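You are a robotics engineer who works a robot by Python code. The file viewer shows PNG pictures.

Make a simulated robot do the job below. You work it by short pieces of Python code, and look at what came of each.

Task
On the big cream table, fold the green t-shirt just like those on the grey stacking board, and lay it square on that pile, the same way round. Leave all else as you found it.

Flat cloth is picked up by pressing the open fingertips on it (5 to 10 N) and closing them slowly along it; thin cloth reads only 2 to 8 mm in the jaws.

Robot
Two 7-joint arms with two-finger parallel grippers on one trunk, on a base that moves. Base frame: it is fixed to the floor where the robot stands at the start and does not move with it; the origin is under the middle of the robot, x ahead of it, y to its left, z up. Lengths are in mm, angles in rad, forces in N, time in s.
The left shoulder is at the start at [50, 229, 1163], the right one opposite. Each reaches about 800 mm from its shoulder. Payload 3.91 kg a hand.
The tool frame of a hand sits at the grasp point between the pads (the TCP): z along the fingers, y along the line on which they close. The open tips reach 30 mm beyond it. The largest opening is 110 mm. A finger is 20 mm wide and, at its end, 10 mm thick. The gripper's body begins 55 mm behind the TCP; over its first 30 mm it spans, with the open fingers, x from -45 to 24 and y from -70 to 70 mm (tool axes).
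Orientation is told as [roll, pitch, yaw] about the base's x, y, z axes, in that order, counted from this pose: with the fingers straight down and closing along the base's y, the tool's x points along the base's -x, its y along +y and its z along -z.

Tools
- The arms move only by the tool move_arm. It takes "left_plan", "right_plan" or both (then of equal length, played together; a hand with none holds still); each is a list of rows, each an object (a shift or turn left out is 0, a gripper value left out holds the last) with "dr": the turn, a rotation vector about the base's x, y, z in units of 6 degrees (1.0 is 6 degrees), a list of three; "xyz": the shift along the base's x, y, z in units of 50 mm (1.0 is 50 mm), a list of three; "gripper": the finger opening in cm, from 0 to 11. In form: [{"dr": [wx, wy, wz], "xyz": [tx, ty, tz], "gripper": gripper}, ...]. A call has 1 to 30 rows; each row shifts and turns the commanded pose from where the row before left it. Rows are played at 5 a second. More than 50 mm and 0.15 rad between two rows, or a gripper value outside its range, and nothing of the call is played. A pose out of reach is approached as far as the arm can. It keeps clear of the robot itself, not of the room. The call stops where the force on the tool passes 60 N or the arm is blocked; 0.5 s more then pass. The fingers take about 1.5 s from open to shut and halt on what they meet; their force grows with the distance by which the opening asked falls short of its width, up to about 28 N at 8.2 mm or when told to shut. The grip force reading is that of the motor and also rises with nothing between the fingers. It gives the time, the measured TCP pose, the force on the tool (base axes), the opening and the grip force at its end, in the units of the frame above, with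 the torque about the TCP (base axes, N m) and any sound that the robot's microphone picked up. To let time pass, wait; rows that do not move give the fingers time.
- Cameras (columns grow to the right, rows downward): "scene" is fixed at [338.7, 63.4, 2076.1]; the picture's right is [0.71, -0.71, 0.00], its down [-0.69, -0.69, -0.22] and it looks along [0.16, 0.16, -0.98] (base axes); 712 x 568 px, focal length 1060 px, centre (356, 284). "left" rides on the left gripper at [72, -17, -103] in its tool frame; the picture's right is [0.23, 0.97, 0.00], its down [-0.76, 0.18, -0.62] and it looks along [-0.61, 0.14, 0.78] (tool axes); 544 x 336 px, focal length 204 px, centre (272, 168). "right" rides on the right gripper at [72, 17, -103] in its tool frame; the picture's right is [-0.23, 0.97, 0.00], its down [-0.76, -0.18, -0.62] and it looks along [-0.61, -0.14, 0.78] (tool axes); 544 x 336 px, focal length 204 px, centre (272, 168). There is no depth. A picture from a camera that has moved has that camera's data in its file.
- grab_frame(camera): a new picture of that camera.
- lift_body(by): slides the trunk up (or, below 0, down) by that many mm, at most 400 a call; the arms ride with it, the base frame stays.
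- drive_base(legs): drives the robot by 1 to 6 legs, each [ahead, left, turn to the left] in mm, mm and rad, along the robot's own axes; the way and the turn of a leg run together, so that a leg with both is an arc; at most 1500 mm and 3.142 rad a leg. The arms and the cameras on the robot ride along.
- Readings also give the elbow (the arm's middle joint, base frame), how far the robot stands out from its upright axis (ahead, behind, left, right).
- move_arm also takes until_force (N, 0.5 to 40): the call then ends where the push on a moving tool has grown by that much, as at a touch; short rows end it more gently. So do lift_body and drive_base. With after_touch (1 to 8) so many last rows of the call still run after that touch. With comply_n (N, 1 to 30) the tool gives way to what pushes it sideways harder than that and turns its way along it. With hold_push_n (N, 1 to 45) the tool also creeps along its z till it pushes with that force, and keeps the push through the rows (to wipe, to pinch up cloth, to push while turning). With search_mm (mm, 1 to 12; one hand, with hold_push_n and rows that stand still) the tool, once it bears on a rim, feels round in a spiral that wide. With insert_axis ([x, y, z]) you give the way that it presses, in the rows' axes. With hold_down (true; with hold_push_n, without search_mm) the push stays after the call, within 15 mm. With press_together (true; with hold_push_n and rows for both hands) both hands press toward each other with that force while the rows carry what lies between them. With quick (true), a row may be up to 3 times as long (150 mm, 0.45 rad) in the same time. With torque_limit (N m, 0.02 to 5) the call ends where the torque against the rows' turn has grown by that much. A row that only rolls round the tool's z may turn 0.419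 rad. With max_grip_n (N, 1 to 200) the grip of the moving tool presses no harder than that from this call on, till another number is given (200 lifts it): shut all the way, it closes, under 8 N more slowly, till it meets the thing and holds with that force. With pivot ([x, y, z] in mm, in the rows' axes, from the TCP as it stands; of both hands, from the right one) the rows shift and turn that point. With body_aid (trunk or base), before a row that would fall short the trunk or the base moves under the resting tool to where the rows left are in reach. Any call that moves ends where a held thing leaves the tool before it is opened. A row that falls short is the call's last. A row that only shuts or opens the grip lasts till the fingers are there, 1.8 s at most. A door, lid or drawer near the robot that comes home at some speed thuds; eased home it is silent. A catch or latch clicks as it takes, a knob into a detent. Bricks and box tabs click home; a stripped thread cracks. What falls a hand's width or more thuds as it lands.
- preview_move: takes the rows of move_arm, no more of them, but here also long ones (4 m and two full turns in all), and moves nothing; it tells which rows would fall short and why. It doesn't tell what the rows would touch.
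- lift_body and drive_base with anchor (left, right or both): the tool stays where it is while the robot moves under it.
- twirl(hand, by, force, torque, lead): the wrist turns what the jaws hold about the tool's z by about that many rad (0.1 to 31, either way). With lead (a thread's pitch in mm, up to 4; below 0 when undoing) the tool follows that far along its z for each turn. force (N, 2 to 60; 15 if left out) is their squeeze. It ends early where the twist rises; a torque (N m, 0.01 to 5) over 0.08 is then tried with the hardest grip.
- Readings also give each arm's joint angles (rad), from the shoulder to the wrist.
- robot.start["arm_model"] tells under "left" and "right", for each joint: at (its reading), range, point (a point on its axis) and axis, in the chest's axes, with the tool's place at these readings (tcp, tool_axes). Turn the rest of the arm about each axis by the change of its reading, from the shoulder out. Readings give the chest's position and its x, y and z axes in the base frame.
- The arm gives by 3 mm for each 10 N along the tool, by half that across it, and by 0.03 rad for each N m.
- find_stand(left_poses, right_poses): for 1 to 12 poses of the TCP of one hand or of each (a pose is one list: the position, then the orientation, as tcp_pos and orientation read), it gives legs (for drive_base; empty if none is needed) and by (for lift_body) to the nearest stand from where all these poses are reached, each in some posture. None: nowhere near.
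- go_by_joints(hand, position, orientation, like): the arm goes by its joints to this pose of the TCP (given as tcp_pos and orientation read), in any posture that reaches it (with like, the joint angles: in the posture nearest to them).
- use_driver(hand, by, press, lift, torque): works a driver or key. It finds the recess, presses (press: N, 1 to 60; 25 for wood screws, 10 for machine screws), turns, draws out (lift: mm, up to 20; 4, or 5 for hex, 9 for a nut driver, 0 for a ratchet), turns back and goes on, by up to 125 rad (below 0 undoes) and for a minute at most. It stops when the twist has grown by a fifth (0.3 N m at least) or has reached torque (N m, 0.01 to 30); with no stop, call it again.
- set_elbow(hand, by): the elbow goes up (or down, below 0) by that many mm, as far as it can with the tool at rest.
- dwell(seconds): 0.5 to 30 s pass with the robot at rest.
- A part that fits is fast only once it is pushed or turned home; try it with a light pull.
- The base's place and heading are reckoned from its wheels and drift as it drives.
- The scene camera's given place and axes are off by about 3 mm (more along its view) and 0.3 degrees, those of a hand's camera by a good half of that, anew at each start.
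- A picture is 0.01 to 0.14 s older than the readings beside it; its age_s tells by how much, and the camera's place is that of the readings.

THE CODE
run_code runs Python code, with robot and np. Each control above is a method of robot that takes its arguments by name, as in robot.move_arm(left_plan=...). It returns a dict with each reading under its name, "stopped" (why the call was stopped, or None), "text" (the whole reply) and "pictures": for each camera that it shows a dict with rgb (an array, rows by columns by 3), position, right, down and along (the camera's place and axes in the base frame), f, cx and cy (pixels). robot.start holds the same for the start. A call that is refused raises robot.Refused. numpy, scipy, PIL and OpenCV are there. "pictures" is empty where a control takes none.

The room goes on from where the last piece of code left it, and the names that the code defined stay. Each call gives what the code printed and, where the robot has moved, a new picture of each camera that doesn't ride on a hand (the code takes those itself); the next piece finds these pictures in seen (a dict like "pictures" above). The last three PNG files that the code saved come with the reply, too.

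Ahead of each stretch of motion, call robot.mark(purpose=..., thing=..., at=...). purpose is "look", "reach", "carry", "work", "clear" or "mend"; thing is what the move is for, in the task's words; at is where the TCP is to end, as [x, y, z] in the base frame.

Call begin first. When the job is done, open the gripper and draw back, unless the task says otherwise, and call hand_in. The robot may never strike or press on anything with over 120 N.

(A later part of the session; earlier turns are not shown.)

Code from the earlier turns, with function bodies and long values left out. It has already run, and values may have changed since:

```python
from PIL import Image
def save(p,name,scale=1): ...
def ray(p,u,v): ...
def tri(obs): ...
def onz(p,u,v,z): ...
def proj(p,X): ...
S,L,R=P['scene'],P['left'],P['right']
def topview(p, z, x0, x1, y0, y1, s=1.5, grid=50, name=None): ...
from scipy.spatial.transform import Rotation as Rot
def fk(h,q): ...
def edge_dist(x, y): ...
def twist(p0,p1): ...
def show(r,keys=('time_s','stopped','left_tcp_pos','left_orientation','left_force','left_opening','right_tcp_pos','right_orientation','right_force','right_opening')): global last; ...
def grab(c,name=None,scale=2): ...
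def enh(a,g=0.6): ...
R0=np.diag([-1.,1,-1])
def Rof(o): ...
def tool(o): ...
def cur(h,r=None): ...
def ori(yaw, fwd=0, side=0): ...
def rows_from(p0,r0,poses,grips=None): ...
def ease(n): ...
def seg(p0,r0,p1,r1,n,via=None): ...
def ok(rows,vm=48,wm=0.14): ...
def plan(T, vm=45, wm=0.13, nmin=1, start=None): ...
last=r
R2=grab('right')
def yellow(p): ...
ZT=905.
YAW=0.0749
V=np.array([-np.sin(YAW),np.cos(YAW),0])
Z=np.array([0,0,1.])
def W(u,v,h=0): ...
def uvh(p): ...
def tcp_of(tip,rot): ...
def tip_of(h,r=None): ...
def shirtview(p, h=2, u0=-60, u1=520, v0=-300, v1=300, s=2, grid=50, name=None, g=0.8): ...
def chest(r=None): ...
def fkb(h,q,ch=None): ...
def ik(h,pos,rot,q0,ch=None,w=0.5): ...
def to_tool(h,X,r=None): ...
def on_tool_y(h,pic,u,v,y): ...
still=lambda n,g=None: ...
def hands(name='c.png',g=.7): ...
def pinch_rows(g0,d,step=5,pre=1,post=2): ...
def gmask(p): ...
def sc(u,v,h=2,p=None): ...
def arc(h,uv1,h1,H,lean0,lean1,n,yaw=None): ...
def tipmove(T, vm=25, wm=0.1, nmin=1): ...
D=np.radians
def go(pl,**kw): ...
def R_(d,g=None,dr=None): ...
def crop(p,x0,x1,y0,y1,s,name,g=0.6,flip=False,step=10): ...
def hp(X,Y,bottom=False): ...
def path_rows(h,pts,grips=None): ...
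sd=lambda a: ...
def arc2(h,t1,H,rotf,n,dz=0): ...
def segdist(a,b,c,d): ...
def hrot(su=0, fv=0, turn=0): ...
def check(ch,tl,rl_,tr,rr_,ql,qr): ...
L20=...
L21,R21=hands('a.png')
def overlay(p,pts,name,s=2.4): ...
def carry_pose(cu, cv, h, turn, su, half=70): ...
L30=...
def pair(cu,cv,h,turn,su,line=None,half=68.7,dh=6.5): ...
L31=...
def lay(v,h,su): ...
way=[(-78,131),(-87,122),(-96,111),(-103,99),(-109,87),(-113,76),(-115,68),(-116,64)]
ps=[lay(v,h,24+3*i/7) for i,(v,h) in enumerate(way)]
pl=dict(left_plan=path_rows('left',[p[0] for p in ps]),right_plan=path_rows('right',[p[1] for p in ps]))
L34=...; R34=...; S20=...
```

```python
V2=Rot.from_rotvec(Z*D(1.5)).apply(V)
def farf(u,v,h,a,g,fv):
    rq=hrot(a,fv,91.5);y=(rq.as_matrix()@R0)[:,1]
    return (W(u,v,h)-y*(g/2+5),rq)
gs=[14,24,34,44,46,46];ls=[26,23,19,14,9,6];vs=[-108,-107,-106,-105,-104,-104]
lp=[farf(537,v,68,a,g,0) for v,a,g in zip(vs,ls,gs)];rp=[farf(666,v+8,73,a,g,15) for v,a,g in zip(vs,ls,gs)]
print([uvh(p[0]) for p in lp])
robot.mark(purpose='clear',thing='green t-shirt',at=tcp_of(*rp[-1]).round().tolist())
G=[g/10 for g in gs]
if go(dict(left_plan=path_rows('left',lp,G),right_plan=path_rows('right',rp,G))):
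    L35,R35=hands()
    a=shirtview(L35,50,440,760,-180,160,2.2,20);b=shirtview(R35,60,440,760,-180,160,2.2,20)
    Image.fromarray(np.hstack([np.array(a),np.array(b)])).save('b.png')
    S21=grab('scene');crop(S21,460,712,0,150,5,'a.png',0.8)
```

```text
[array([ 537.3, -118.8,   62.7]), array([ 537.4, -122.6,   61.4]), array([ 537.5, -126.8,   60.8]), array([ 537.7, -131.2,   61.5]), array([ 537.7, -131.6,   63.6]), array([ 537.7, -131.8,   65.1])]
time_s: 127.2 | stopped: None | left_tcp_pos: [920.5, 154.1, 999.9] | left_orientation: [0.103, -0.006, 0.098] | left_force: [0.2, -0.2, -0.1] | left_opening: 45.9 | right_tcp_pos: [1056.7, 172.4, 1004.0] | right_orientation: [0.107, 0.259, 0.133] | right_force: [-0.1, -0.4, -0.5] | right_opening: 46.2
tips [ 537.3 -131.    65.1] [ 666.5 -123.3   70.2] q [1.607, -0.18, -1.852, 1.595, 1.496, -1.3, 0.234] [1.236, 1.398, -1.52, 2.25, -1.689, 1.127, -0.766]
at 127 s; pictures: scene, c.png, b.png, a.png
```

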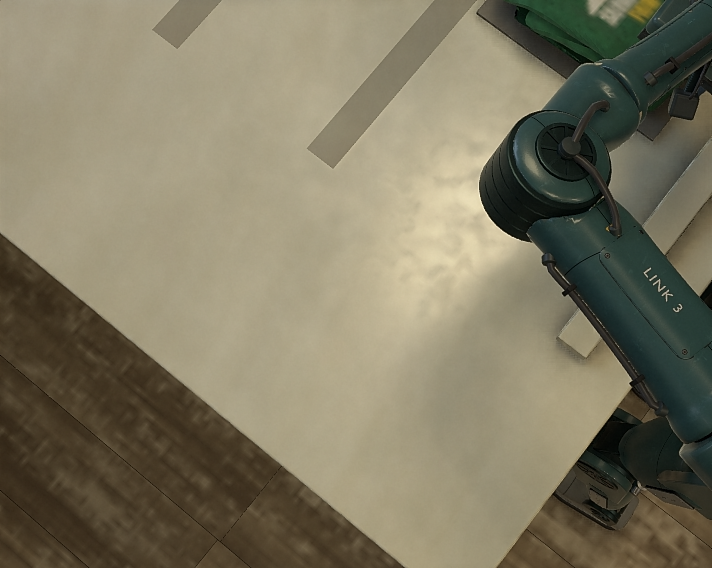

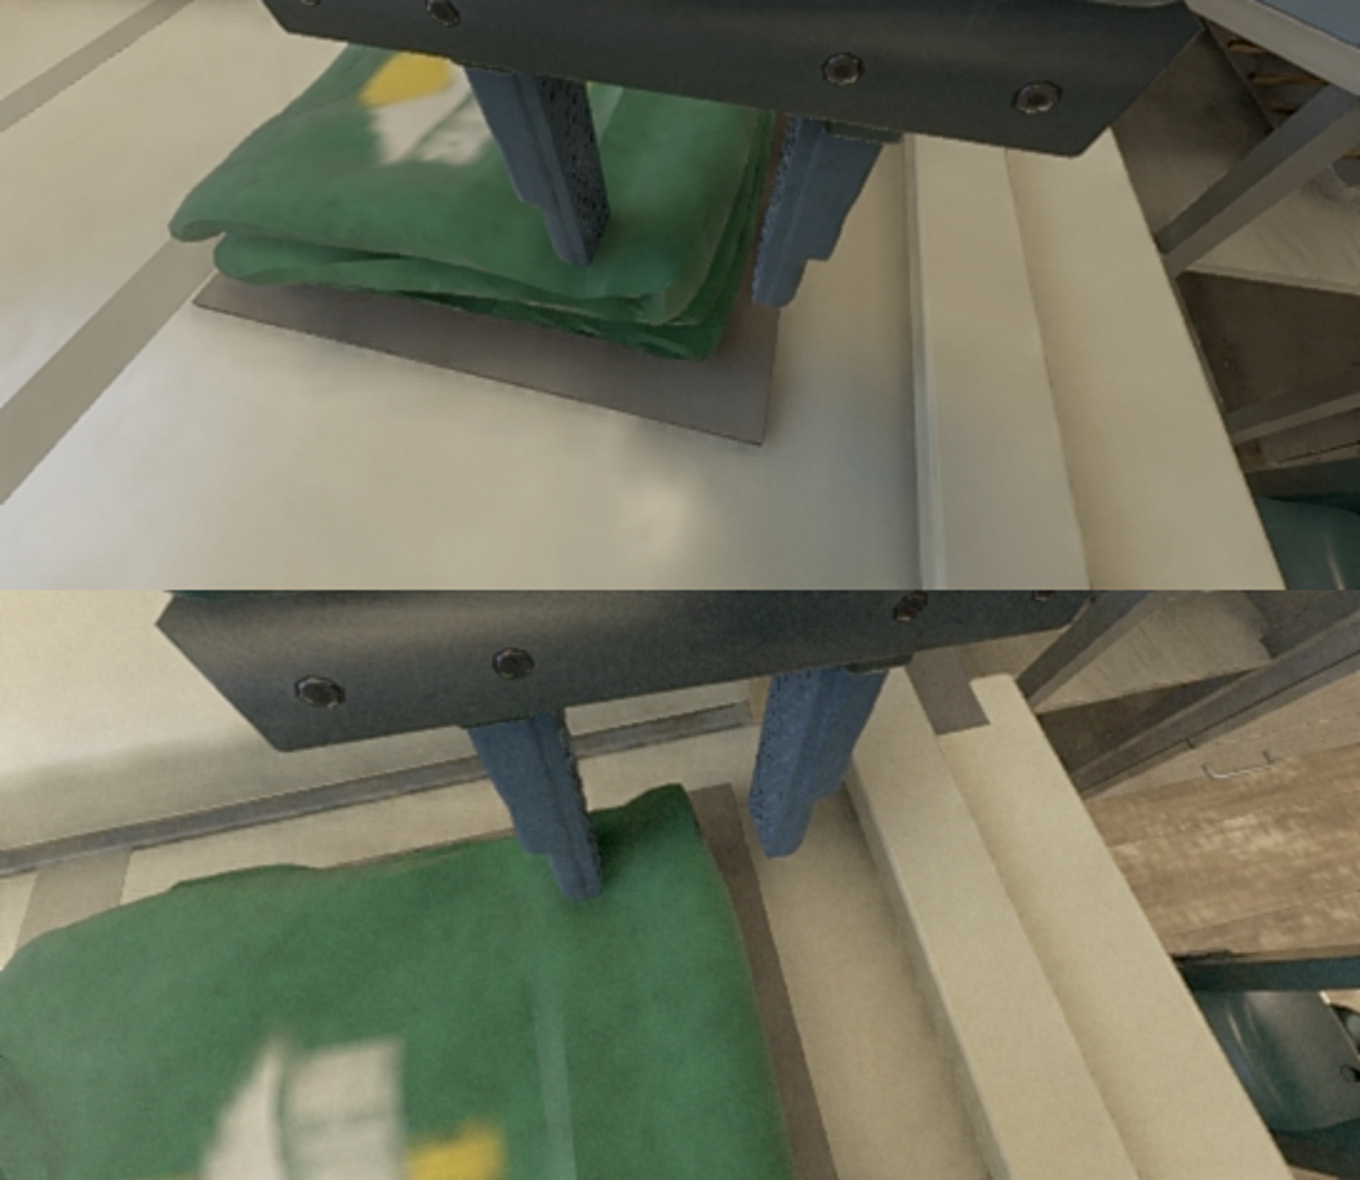

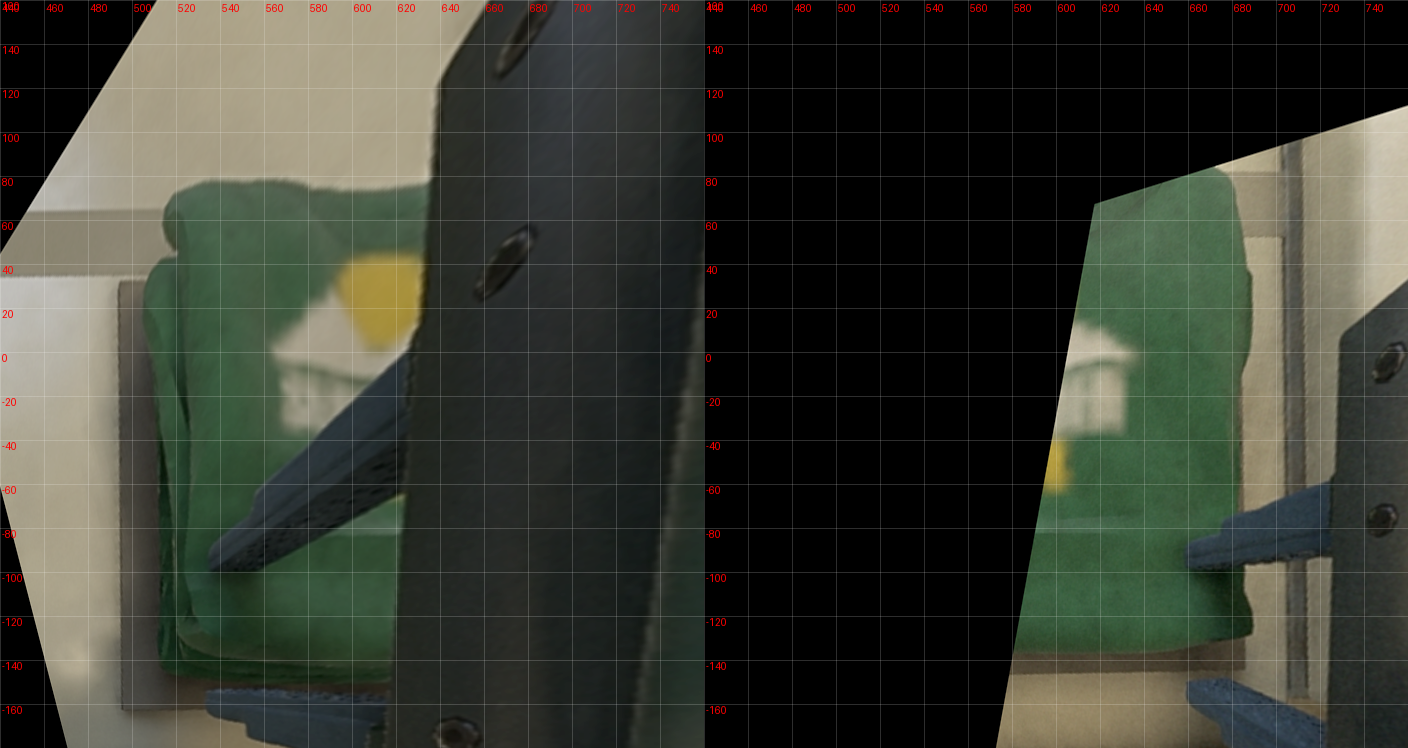

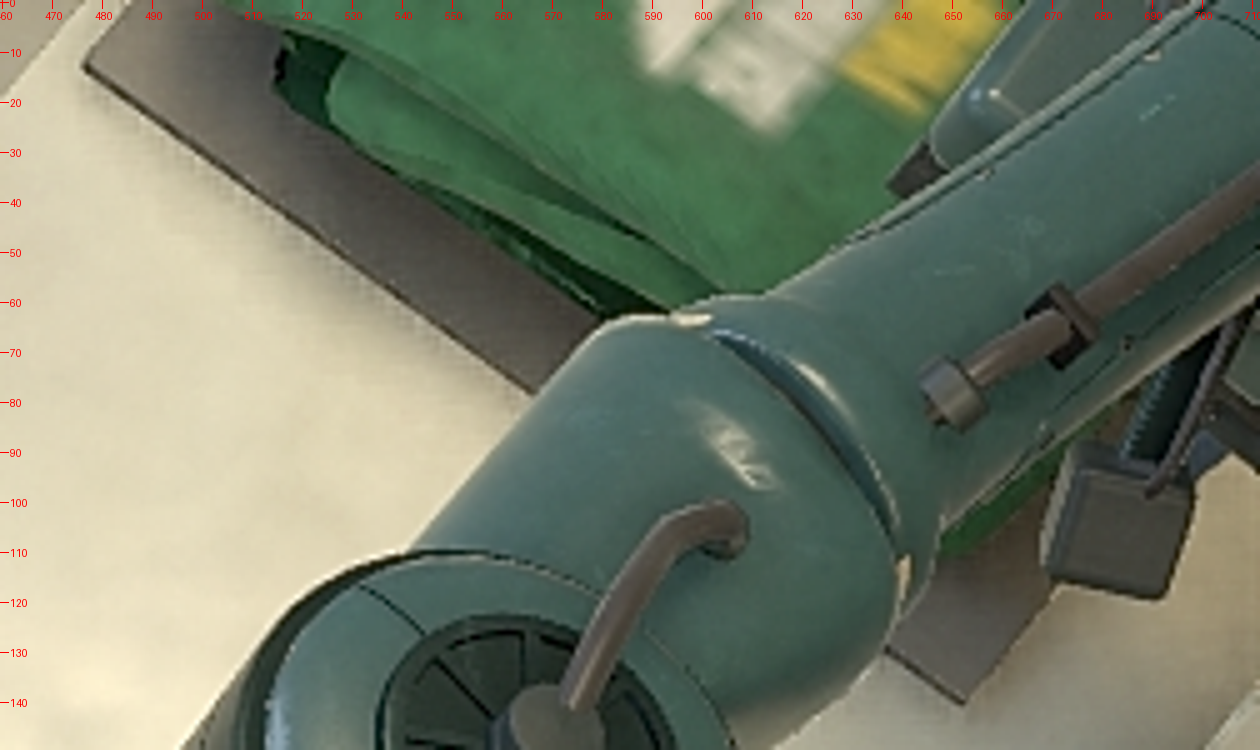

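```python
f0=(np.array(last['left_force']),np.array(last['right_force']))
lp=[farf(537,v,h,5,46,0) for v,h in [(-101,66),(-99,61),(-98,56),(-98,53),(-98,53),(-98,53)]]
rp=[farf(665,v+8,h+8,5,46,15) for v,h in [(-101,65),(-99,61),(-98,56),(-98,53),(-98,53),(-98,53)]]
robot.mark(purpose='work',thing='green t-shirt (square the top half on the pile)',at=tcp_of(*farf(665,-114,61,5,46,15)).round().tolist())
if go(dict(left_plan=path_rows('left',lp),right_plan=path_rows('right',rp))):
    print(last.get('left_mean force'),last.get('right_mean force'),f0)
    L36,R36=hands()
```

```text
time_s: 128.4 | stopped: None | left_tcp_pos: [921.1, 158.5, 985.8] | left_orientation: [0.098, 0.002, 0.098] | left_force: [0.2, -0.4, 1.8] | left_opening: 45.9 | right_tcp_pos: [1055.8, 177.9, 992.5] | right_orientation: [0.093, 0.265, 0.122] | right_force: [0.0, -0.5, 0.5] | right_opening: 46.2
tips [ 538.  -126.8   50.9] [ 665.9 -118.    58.7] q [1.578, -0.188, -1.873, 1.559, 1.482, -1.288, 0.213] [1.215, 1.37, -1.531, 2.21, -1.693, 1.112, -0.773]
[0.29, -0.35, 1.79] [-0.08, -0.44, 0.49] (array([ 0.2, -0.2, -0.1]), array([-0.1, -0.4, -0.5]))
at 128 s; pictures: scene, c.png
```

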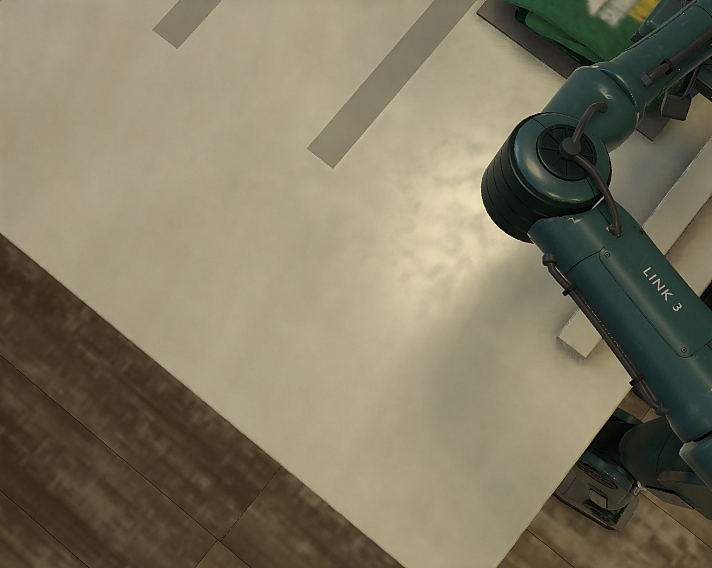

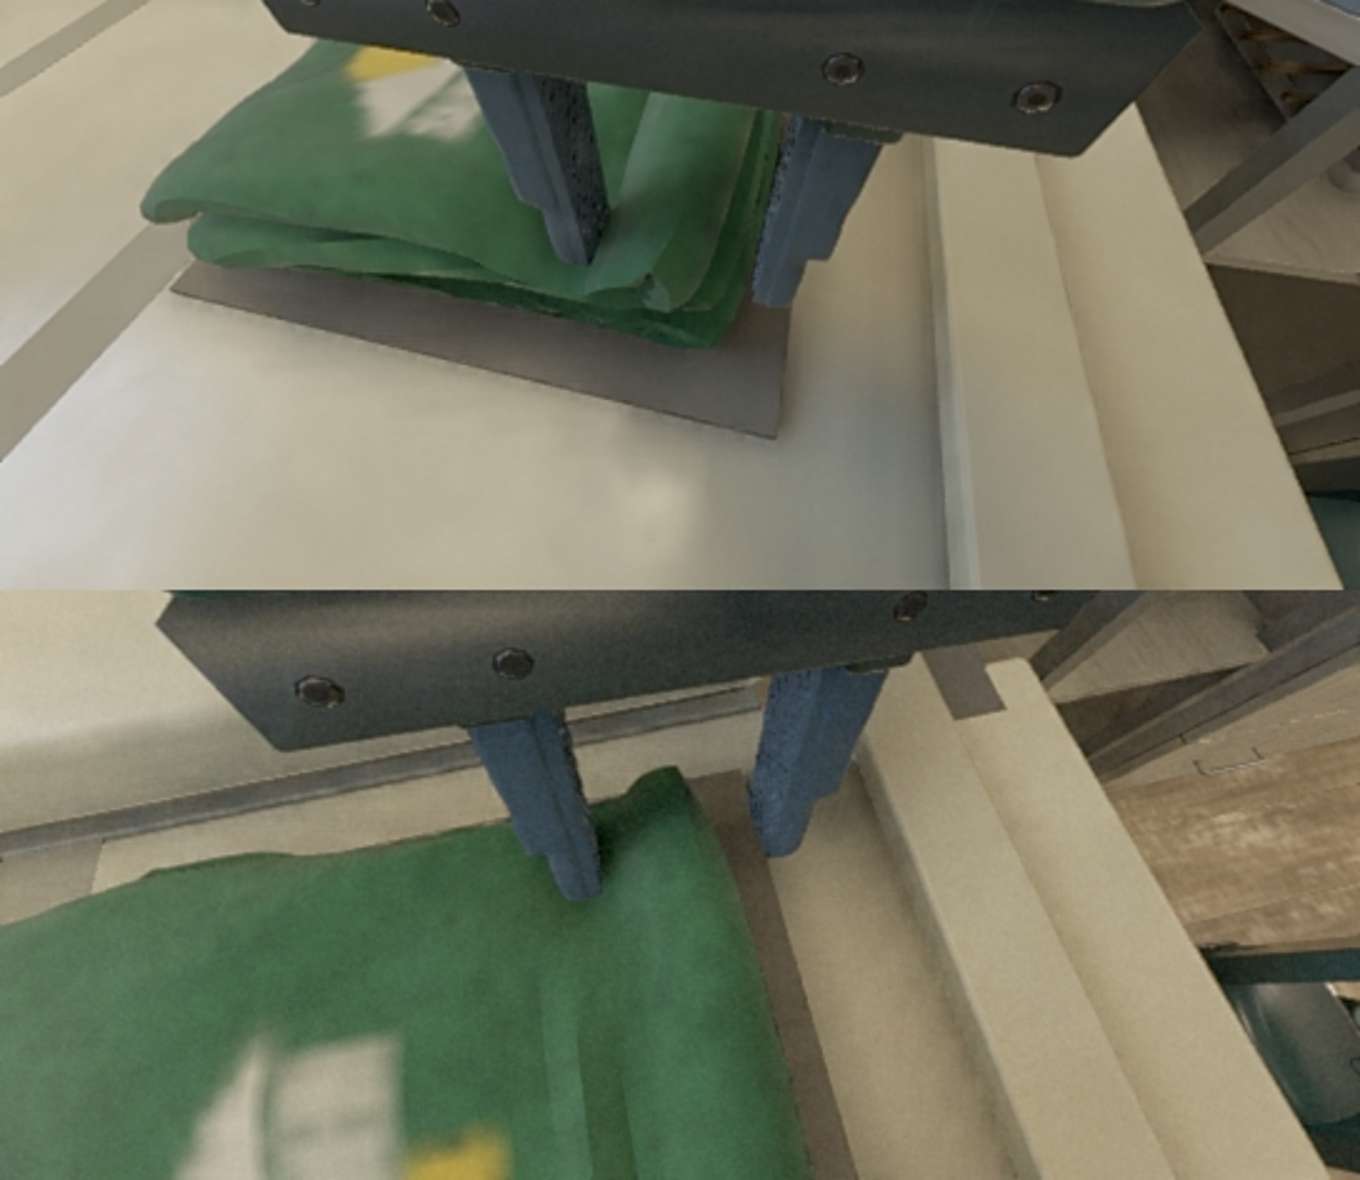

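```python
lrows=[R_(-V2*3.75+Z*0.3) for _ in range(4)];rrows=[R_(-V2*3.75) for _ in range(4)]
if go(dict(left_plan=lrows,right_plan=rrows)):
    L37,R37=hands()
    a=shirtview(L37,50,440,760,-180,160,2.2,20);b=shirtview(R37,60,440,760,-180,160,2.2,20)
    Image.fromarray(np.hstack([np.array(a),np.array(b)])).save('b.png')
    S22=grab('scene');crop(S22,460,712,0,150,5,'a.png',0.8)
```

```text
time_s: 129.5 | stopped: None | left_tcp_pos: [922.6, 145.0, 987.0] | left_orientation: [0.089, 0.002, 0.1] | left_force: [0.1, 0.5, 0.7] | left_opening: 45.9 | right_tcp_pos: [1057.7, 163.5, 992.1] | right_orientation: [0.093, 0.265, 0.122] | right_force: [0.1, 0.3, 0.2] | right_opening: 46.6
tips [ 538.5 -140.6   52.1] [ 666.7 -132.6   58.3] q [1.578, -0.194, -1.868, 1.592, 1.482, -1.295, 0.251] [1.201, 1.408, -1.534, 2.258, -1.712, 1.1, -0.757]
at 130 s; pictures: scene, c.png, b.png, a.png
```

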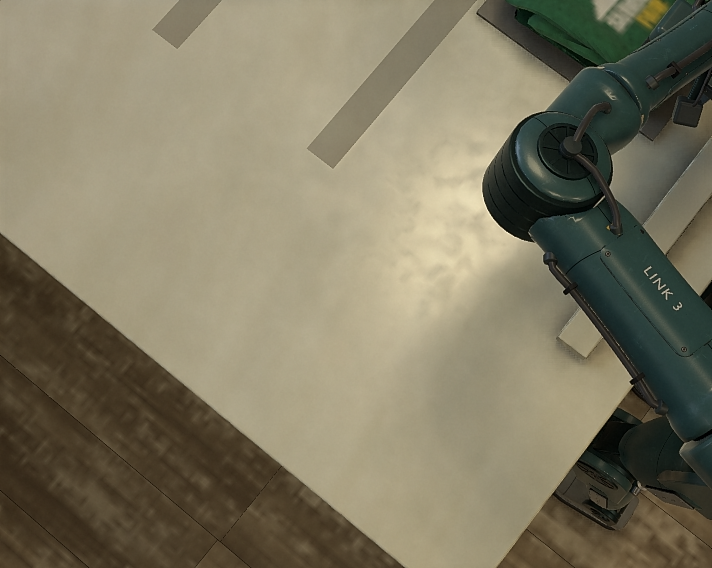

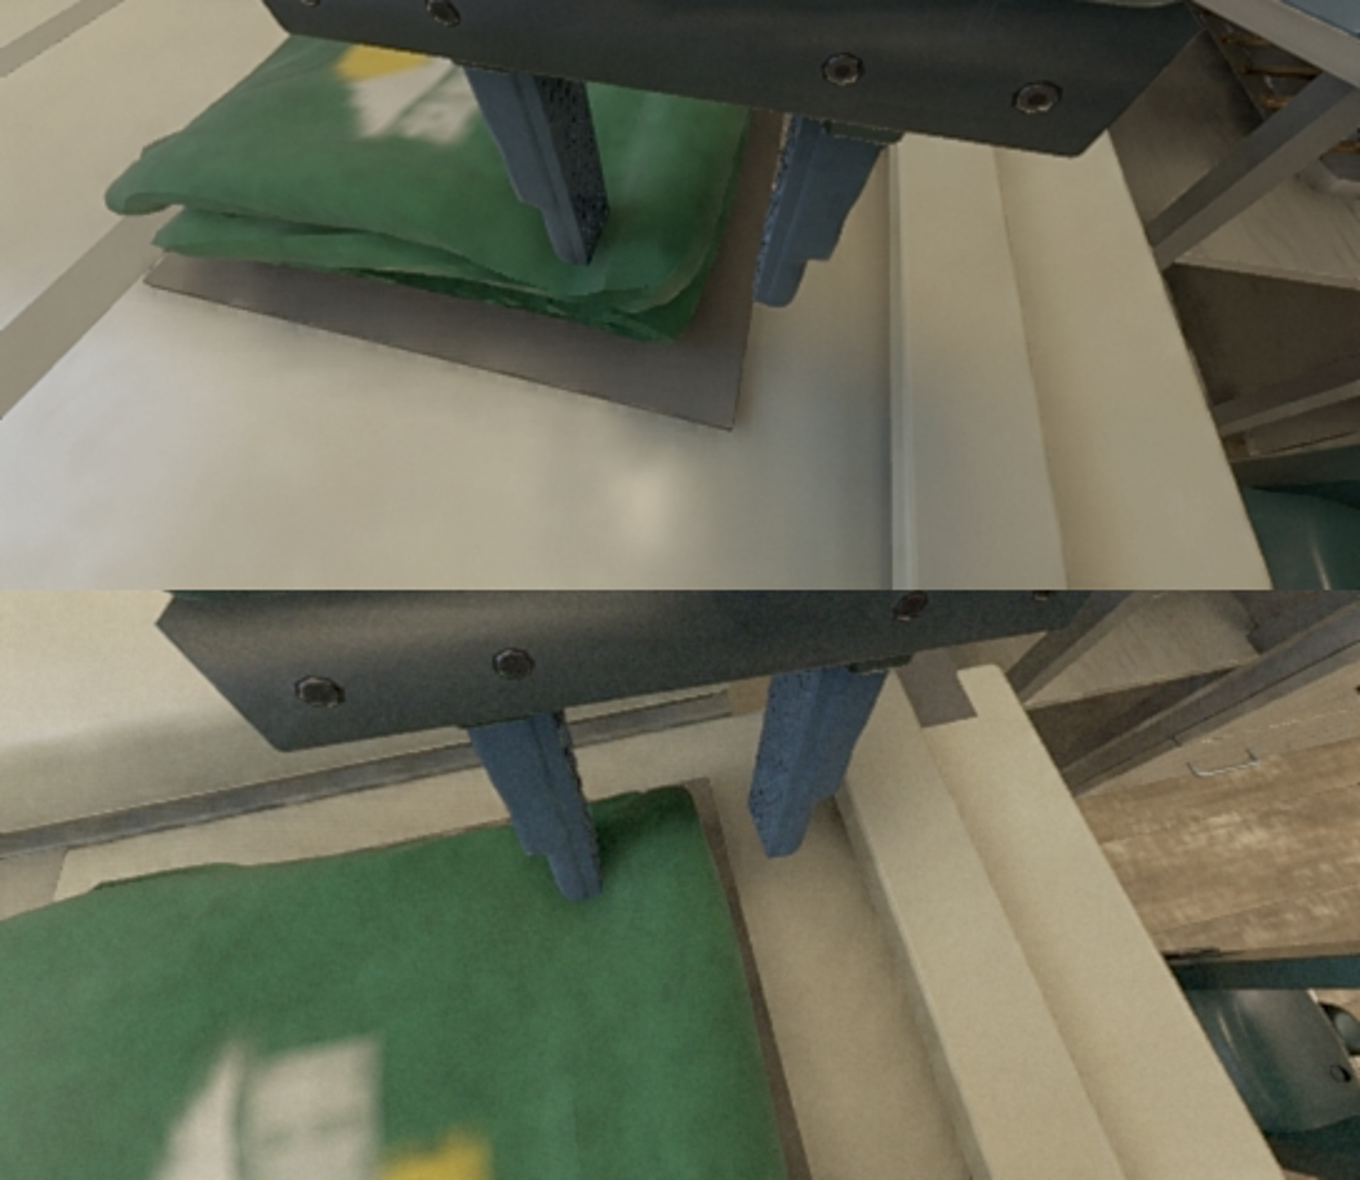

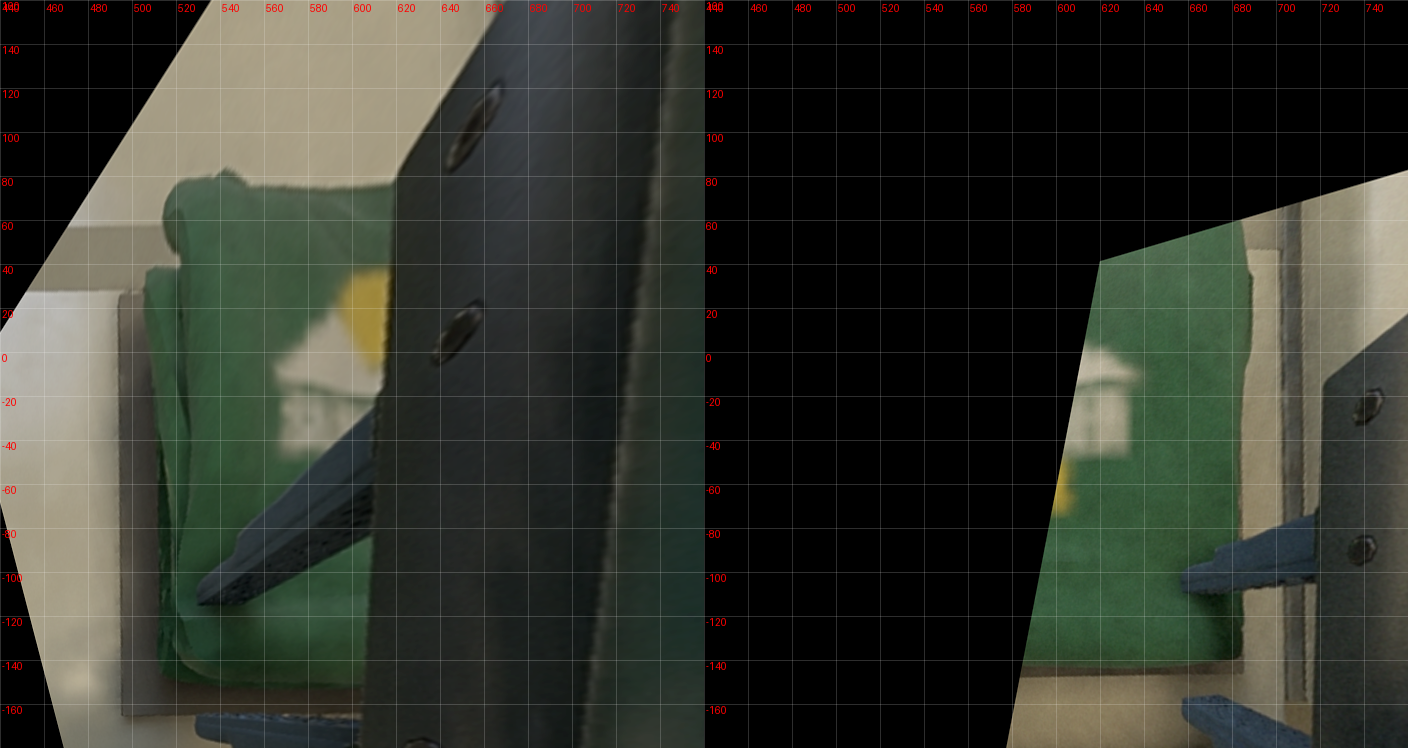

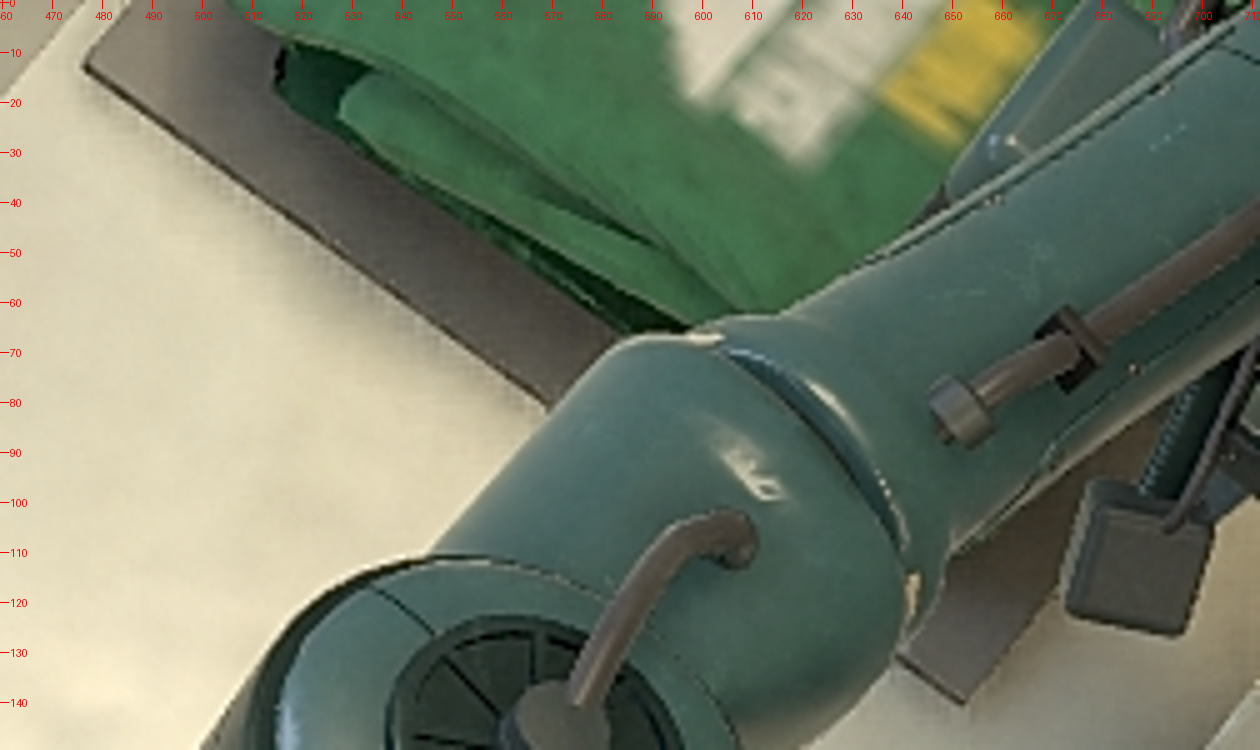

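```python
lrows=[R_(-V2*2.7) for _ in range(3)]+[R_(Z*4),R_(Z*10)];rrows=[R_(-V2*2.7) for _ in range(3)]+[R_(Z*4),R_(Z*10)]
go(dict(left_plan=lrows,right_plan=rrows))
robot.mark(purpose='clear',thing='green t-shirt',at=tcp_of(W(665,-30,190),ori(YAW)).round().tolist())
pl=tipmove({'left':(W(400,-50,170),ori(YAW),8,W(520,-120,170)),'right':(W(600,-30,185),ori(YAW+0.1),11,W(665,-125,170))},vm=32)
if go(pl):
    L38,R38=hands()
    a=shirtview(R38,58,440,760,-200,160,3,20,'b.png')
    S23=grab('scene');crop(S23,460,712,0,150,5,'a.png',0.8)
```

```text
time_s: 131.1 | stopped: None | left_tcp_pos: [923.4, 135.4, 1000.8] | left_orientation: [0.087, 0.002, 0.1] | left_force: [0.2, -0.3, 0.0] | left_opening: 45.9 | right_tcp_pos: [1058.5, 154.7, 1005.8] | right_orientation: [0.093, 0.265, 0.122] | right_force: [-0.1, -0.1, -0.7] | right_opening: 46.2
tips [ 538.5 -150.3   65.9] [ 666.9 -141.4   72. ] q [1.616, -0.195, -1.852, 1.63, 1.513, -1.306, 0.281] [1.243, 1.443, -1.538, 2.302, -1.684, 1.126, -0.75]
time_s: 133.4 | stopped: None | left_tcp_pos: [777.9, 228.1, 1105.2] | left_orientation: [0.0, 0.0, 0.077] | left_force: [0.2, -0.5, 0.0] | left_opening: 79.5 | right_tcp_pos: [975.4, 262.6, 1120.5] | right_orientation: [-0.005, -0.002, 0.169] | right_force: [0.2, -0.1, -0.2] | right_opening: 109.9
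tips [400.5 -49.6 170.2] [600.1 -30.1 185.5] q [1.737, 0.278, -1.679, 1.688, 1.723, -1.491, -0.187] [1.539, 0.824, -1.395, 1.874, -1.543, 1.728, -0.604]
at 133 s; pictures: scene, c.png, b.png, a.png
```

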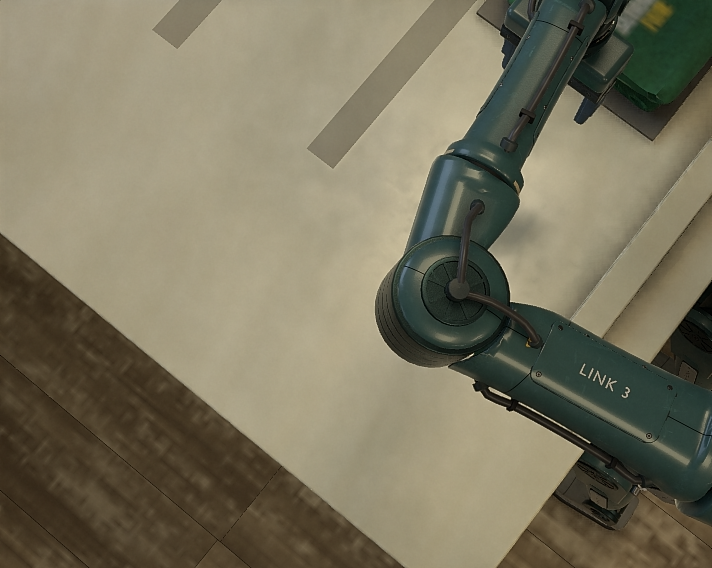

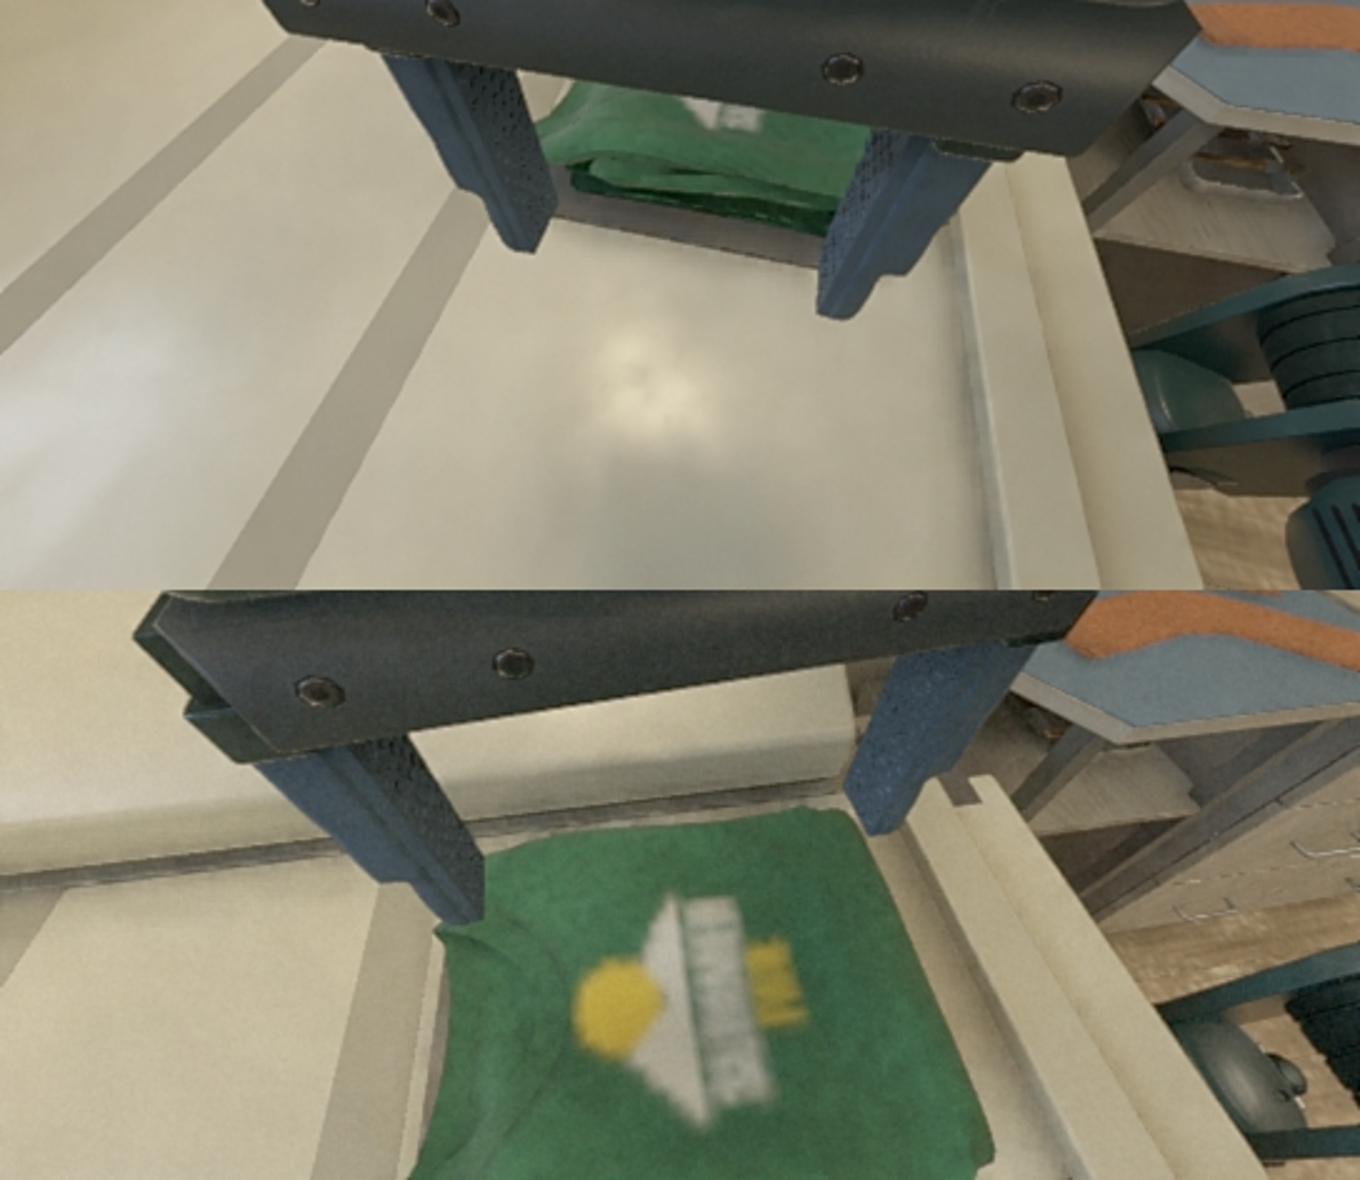

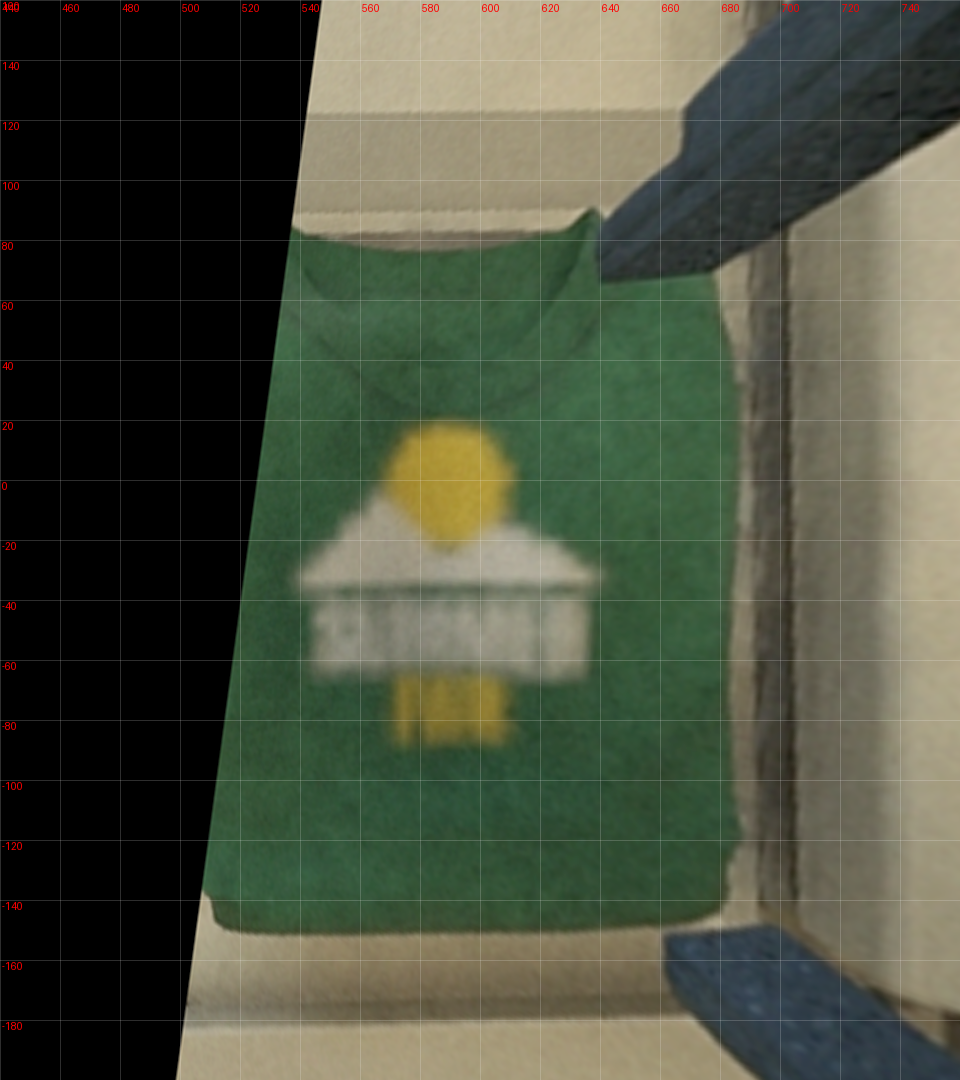

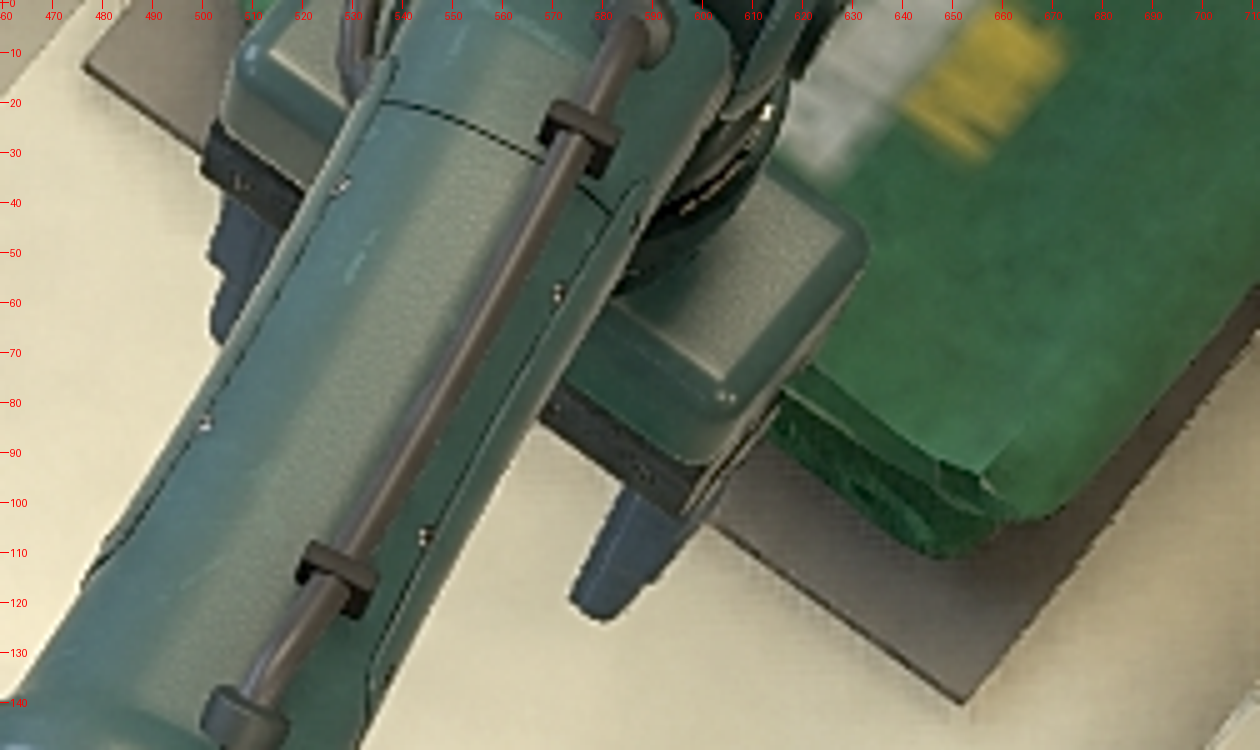

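```python
def r2(X,Y): return 543.5-X/2.5,335.5-Y/2.5
print('board far-left: L20',uvh(onz(L20,*hp(479,342),ZT+3)),'L30',uvh(onz(L30,*hp(353,403),ZT+3)),'R2',uvh(onz(R2,*r2(510,396),ZT+6)),'S',uvh(onz(S,476.5,12.5,ZT+4)))
print('board near-left: L30',uvh(onz(L30,*hp(499,148),ZT+3)),'R2',uvh(onz(R2,*r2(530,838),ZT+6)),'S',uvh(onz(S,652.5,139.5,ZT+4)))
for n,obs in dict(tipL=[(L20,*hp(349,228)),(R2,*r2(579,378))],tipR=[(L20,*hp(125,184)),(R2,*r2(718,353))],tipR2=[(L20,*hp(125,184)),(L31,*hp(838,292))],tipL2=[(L20,*hp(349,228)),(L30,*hp(289,343))],tipL3=[(L20,*hp(349,228)),(L21,*hp(226,124))]).items():
    X,e=tri(obs);print(n,uvh(X),e)
print('lower shirt tip',uvh(tri([(L20,*hp(377,250)),(L21,*hp(277,163))])[0]))
print('mine: right collar tip',uvh(tri([(R38,*hp(436,931,True)),(R34,441,54)])[0]),uvh(R38['position']))
print('square',uvh(tri([(S23,*yellow(S23)[-1][0]),(R38,*yellow(R38)[0][0])])[0]),yellow(R38),yellow(S23))
a=shirtview(S,38,470,700,-190,60,3,10);b=shirtview(S23,54,470,700,-190,60,3,10)
Image.fromarray(np.hstack([np.array(a),np.array(b)])).save('b.png')
crop(L38,190,340,130,215,9,'a.png',0.7,True)
```

```text
board far-left: L20 [501.1  98.4   3. ] L30 [492.8  99.1   3. ] R2 [495.  100.1   6. ] S [497.6  98.4   4. ]
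board near-left: L30 [ 498.2 -152.7    3. ] R2 [ 500.7 -160.5    6. ] S [ 506.3 -158.9    4. ]
tipL [549.6  79.2  36.4] [1.2, 1.2]
tipR [647.8  81.6  36.2] [0.0, 0.0]
tipR2 [649.6  80.2  34.5] [0.8, 0.8]
tipL2 [553.4  76.2  27.6] [4.0, 4.0]
tipL3 [553.2  78.7  33.9] [0.2, 0.2]
lower shirt tip [552.2  77.   15.2]
mine: right collar tip [637.3  88.8  61.1] [526.9 -19.6 318. ]
square [576.9 -40.9 117.7] [(array([296.2,  68.8]), 879), (array([237.9,  88.1]), 70)] [(array([660.7,   7.7]), 45)]
at 133 s; pictures: b.png, a.png
```

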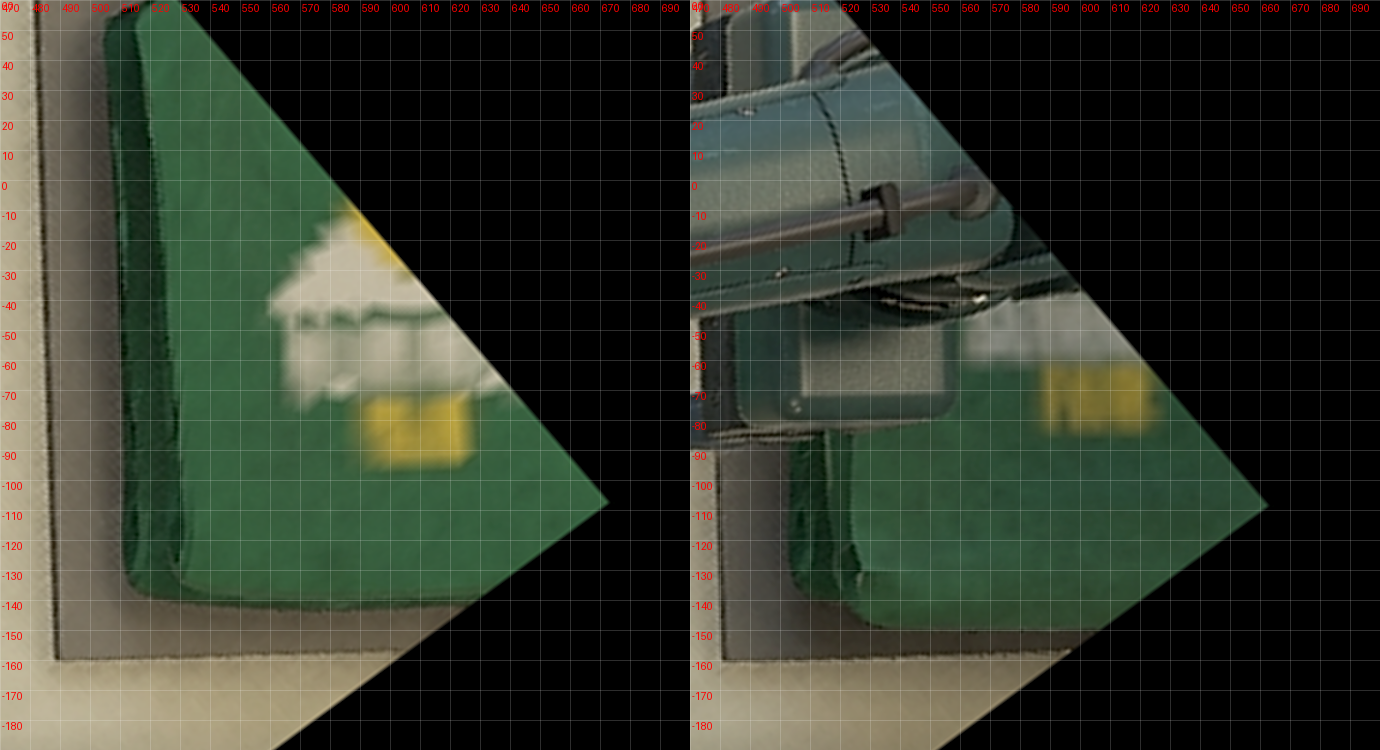

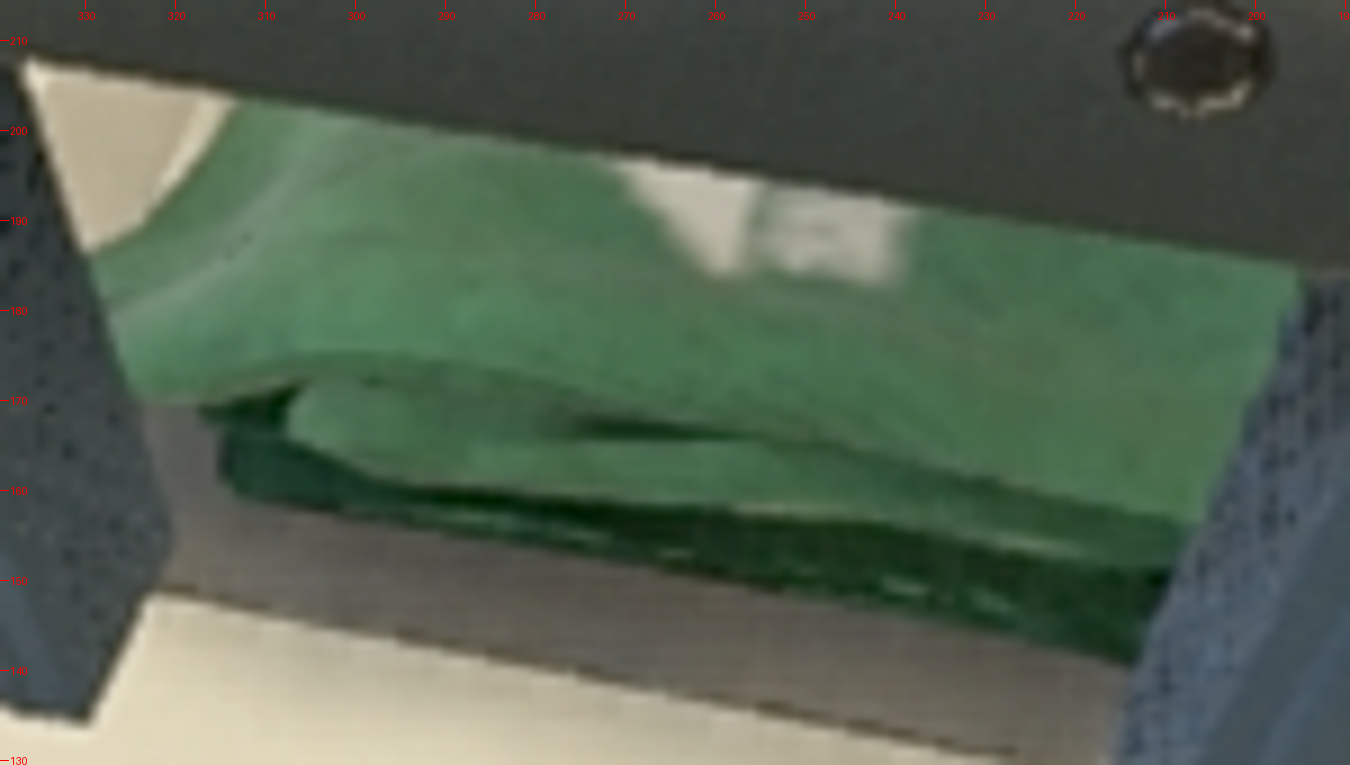

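```python
p=grab('scene')
import inspect
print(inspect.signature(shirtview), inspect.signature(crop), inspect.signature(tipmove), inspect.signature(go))
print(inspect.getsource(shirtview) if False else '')
from PIL import Image
im=Image.fromarray(p['rgb']); im=im.resize((im.width*2,im.height*2),Image.LANCZOS); im.save('a.png')
hands()
```

```text
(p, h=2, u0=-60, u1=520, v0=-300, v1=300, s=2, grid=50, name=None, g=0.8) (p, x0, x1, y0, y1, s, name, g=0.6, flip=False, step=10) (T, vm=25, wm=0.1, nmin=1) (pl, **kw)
at 133 s; pictures: a.png, c.png
```

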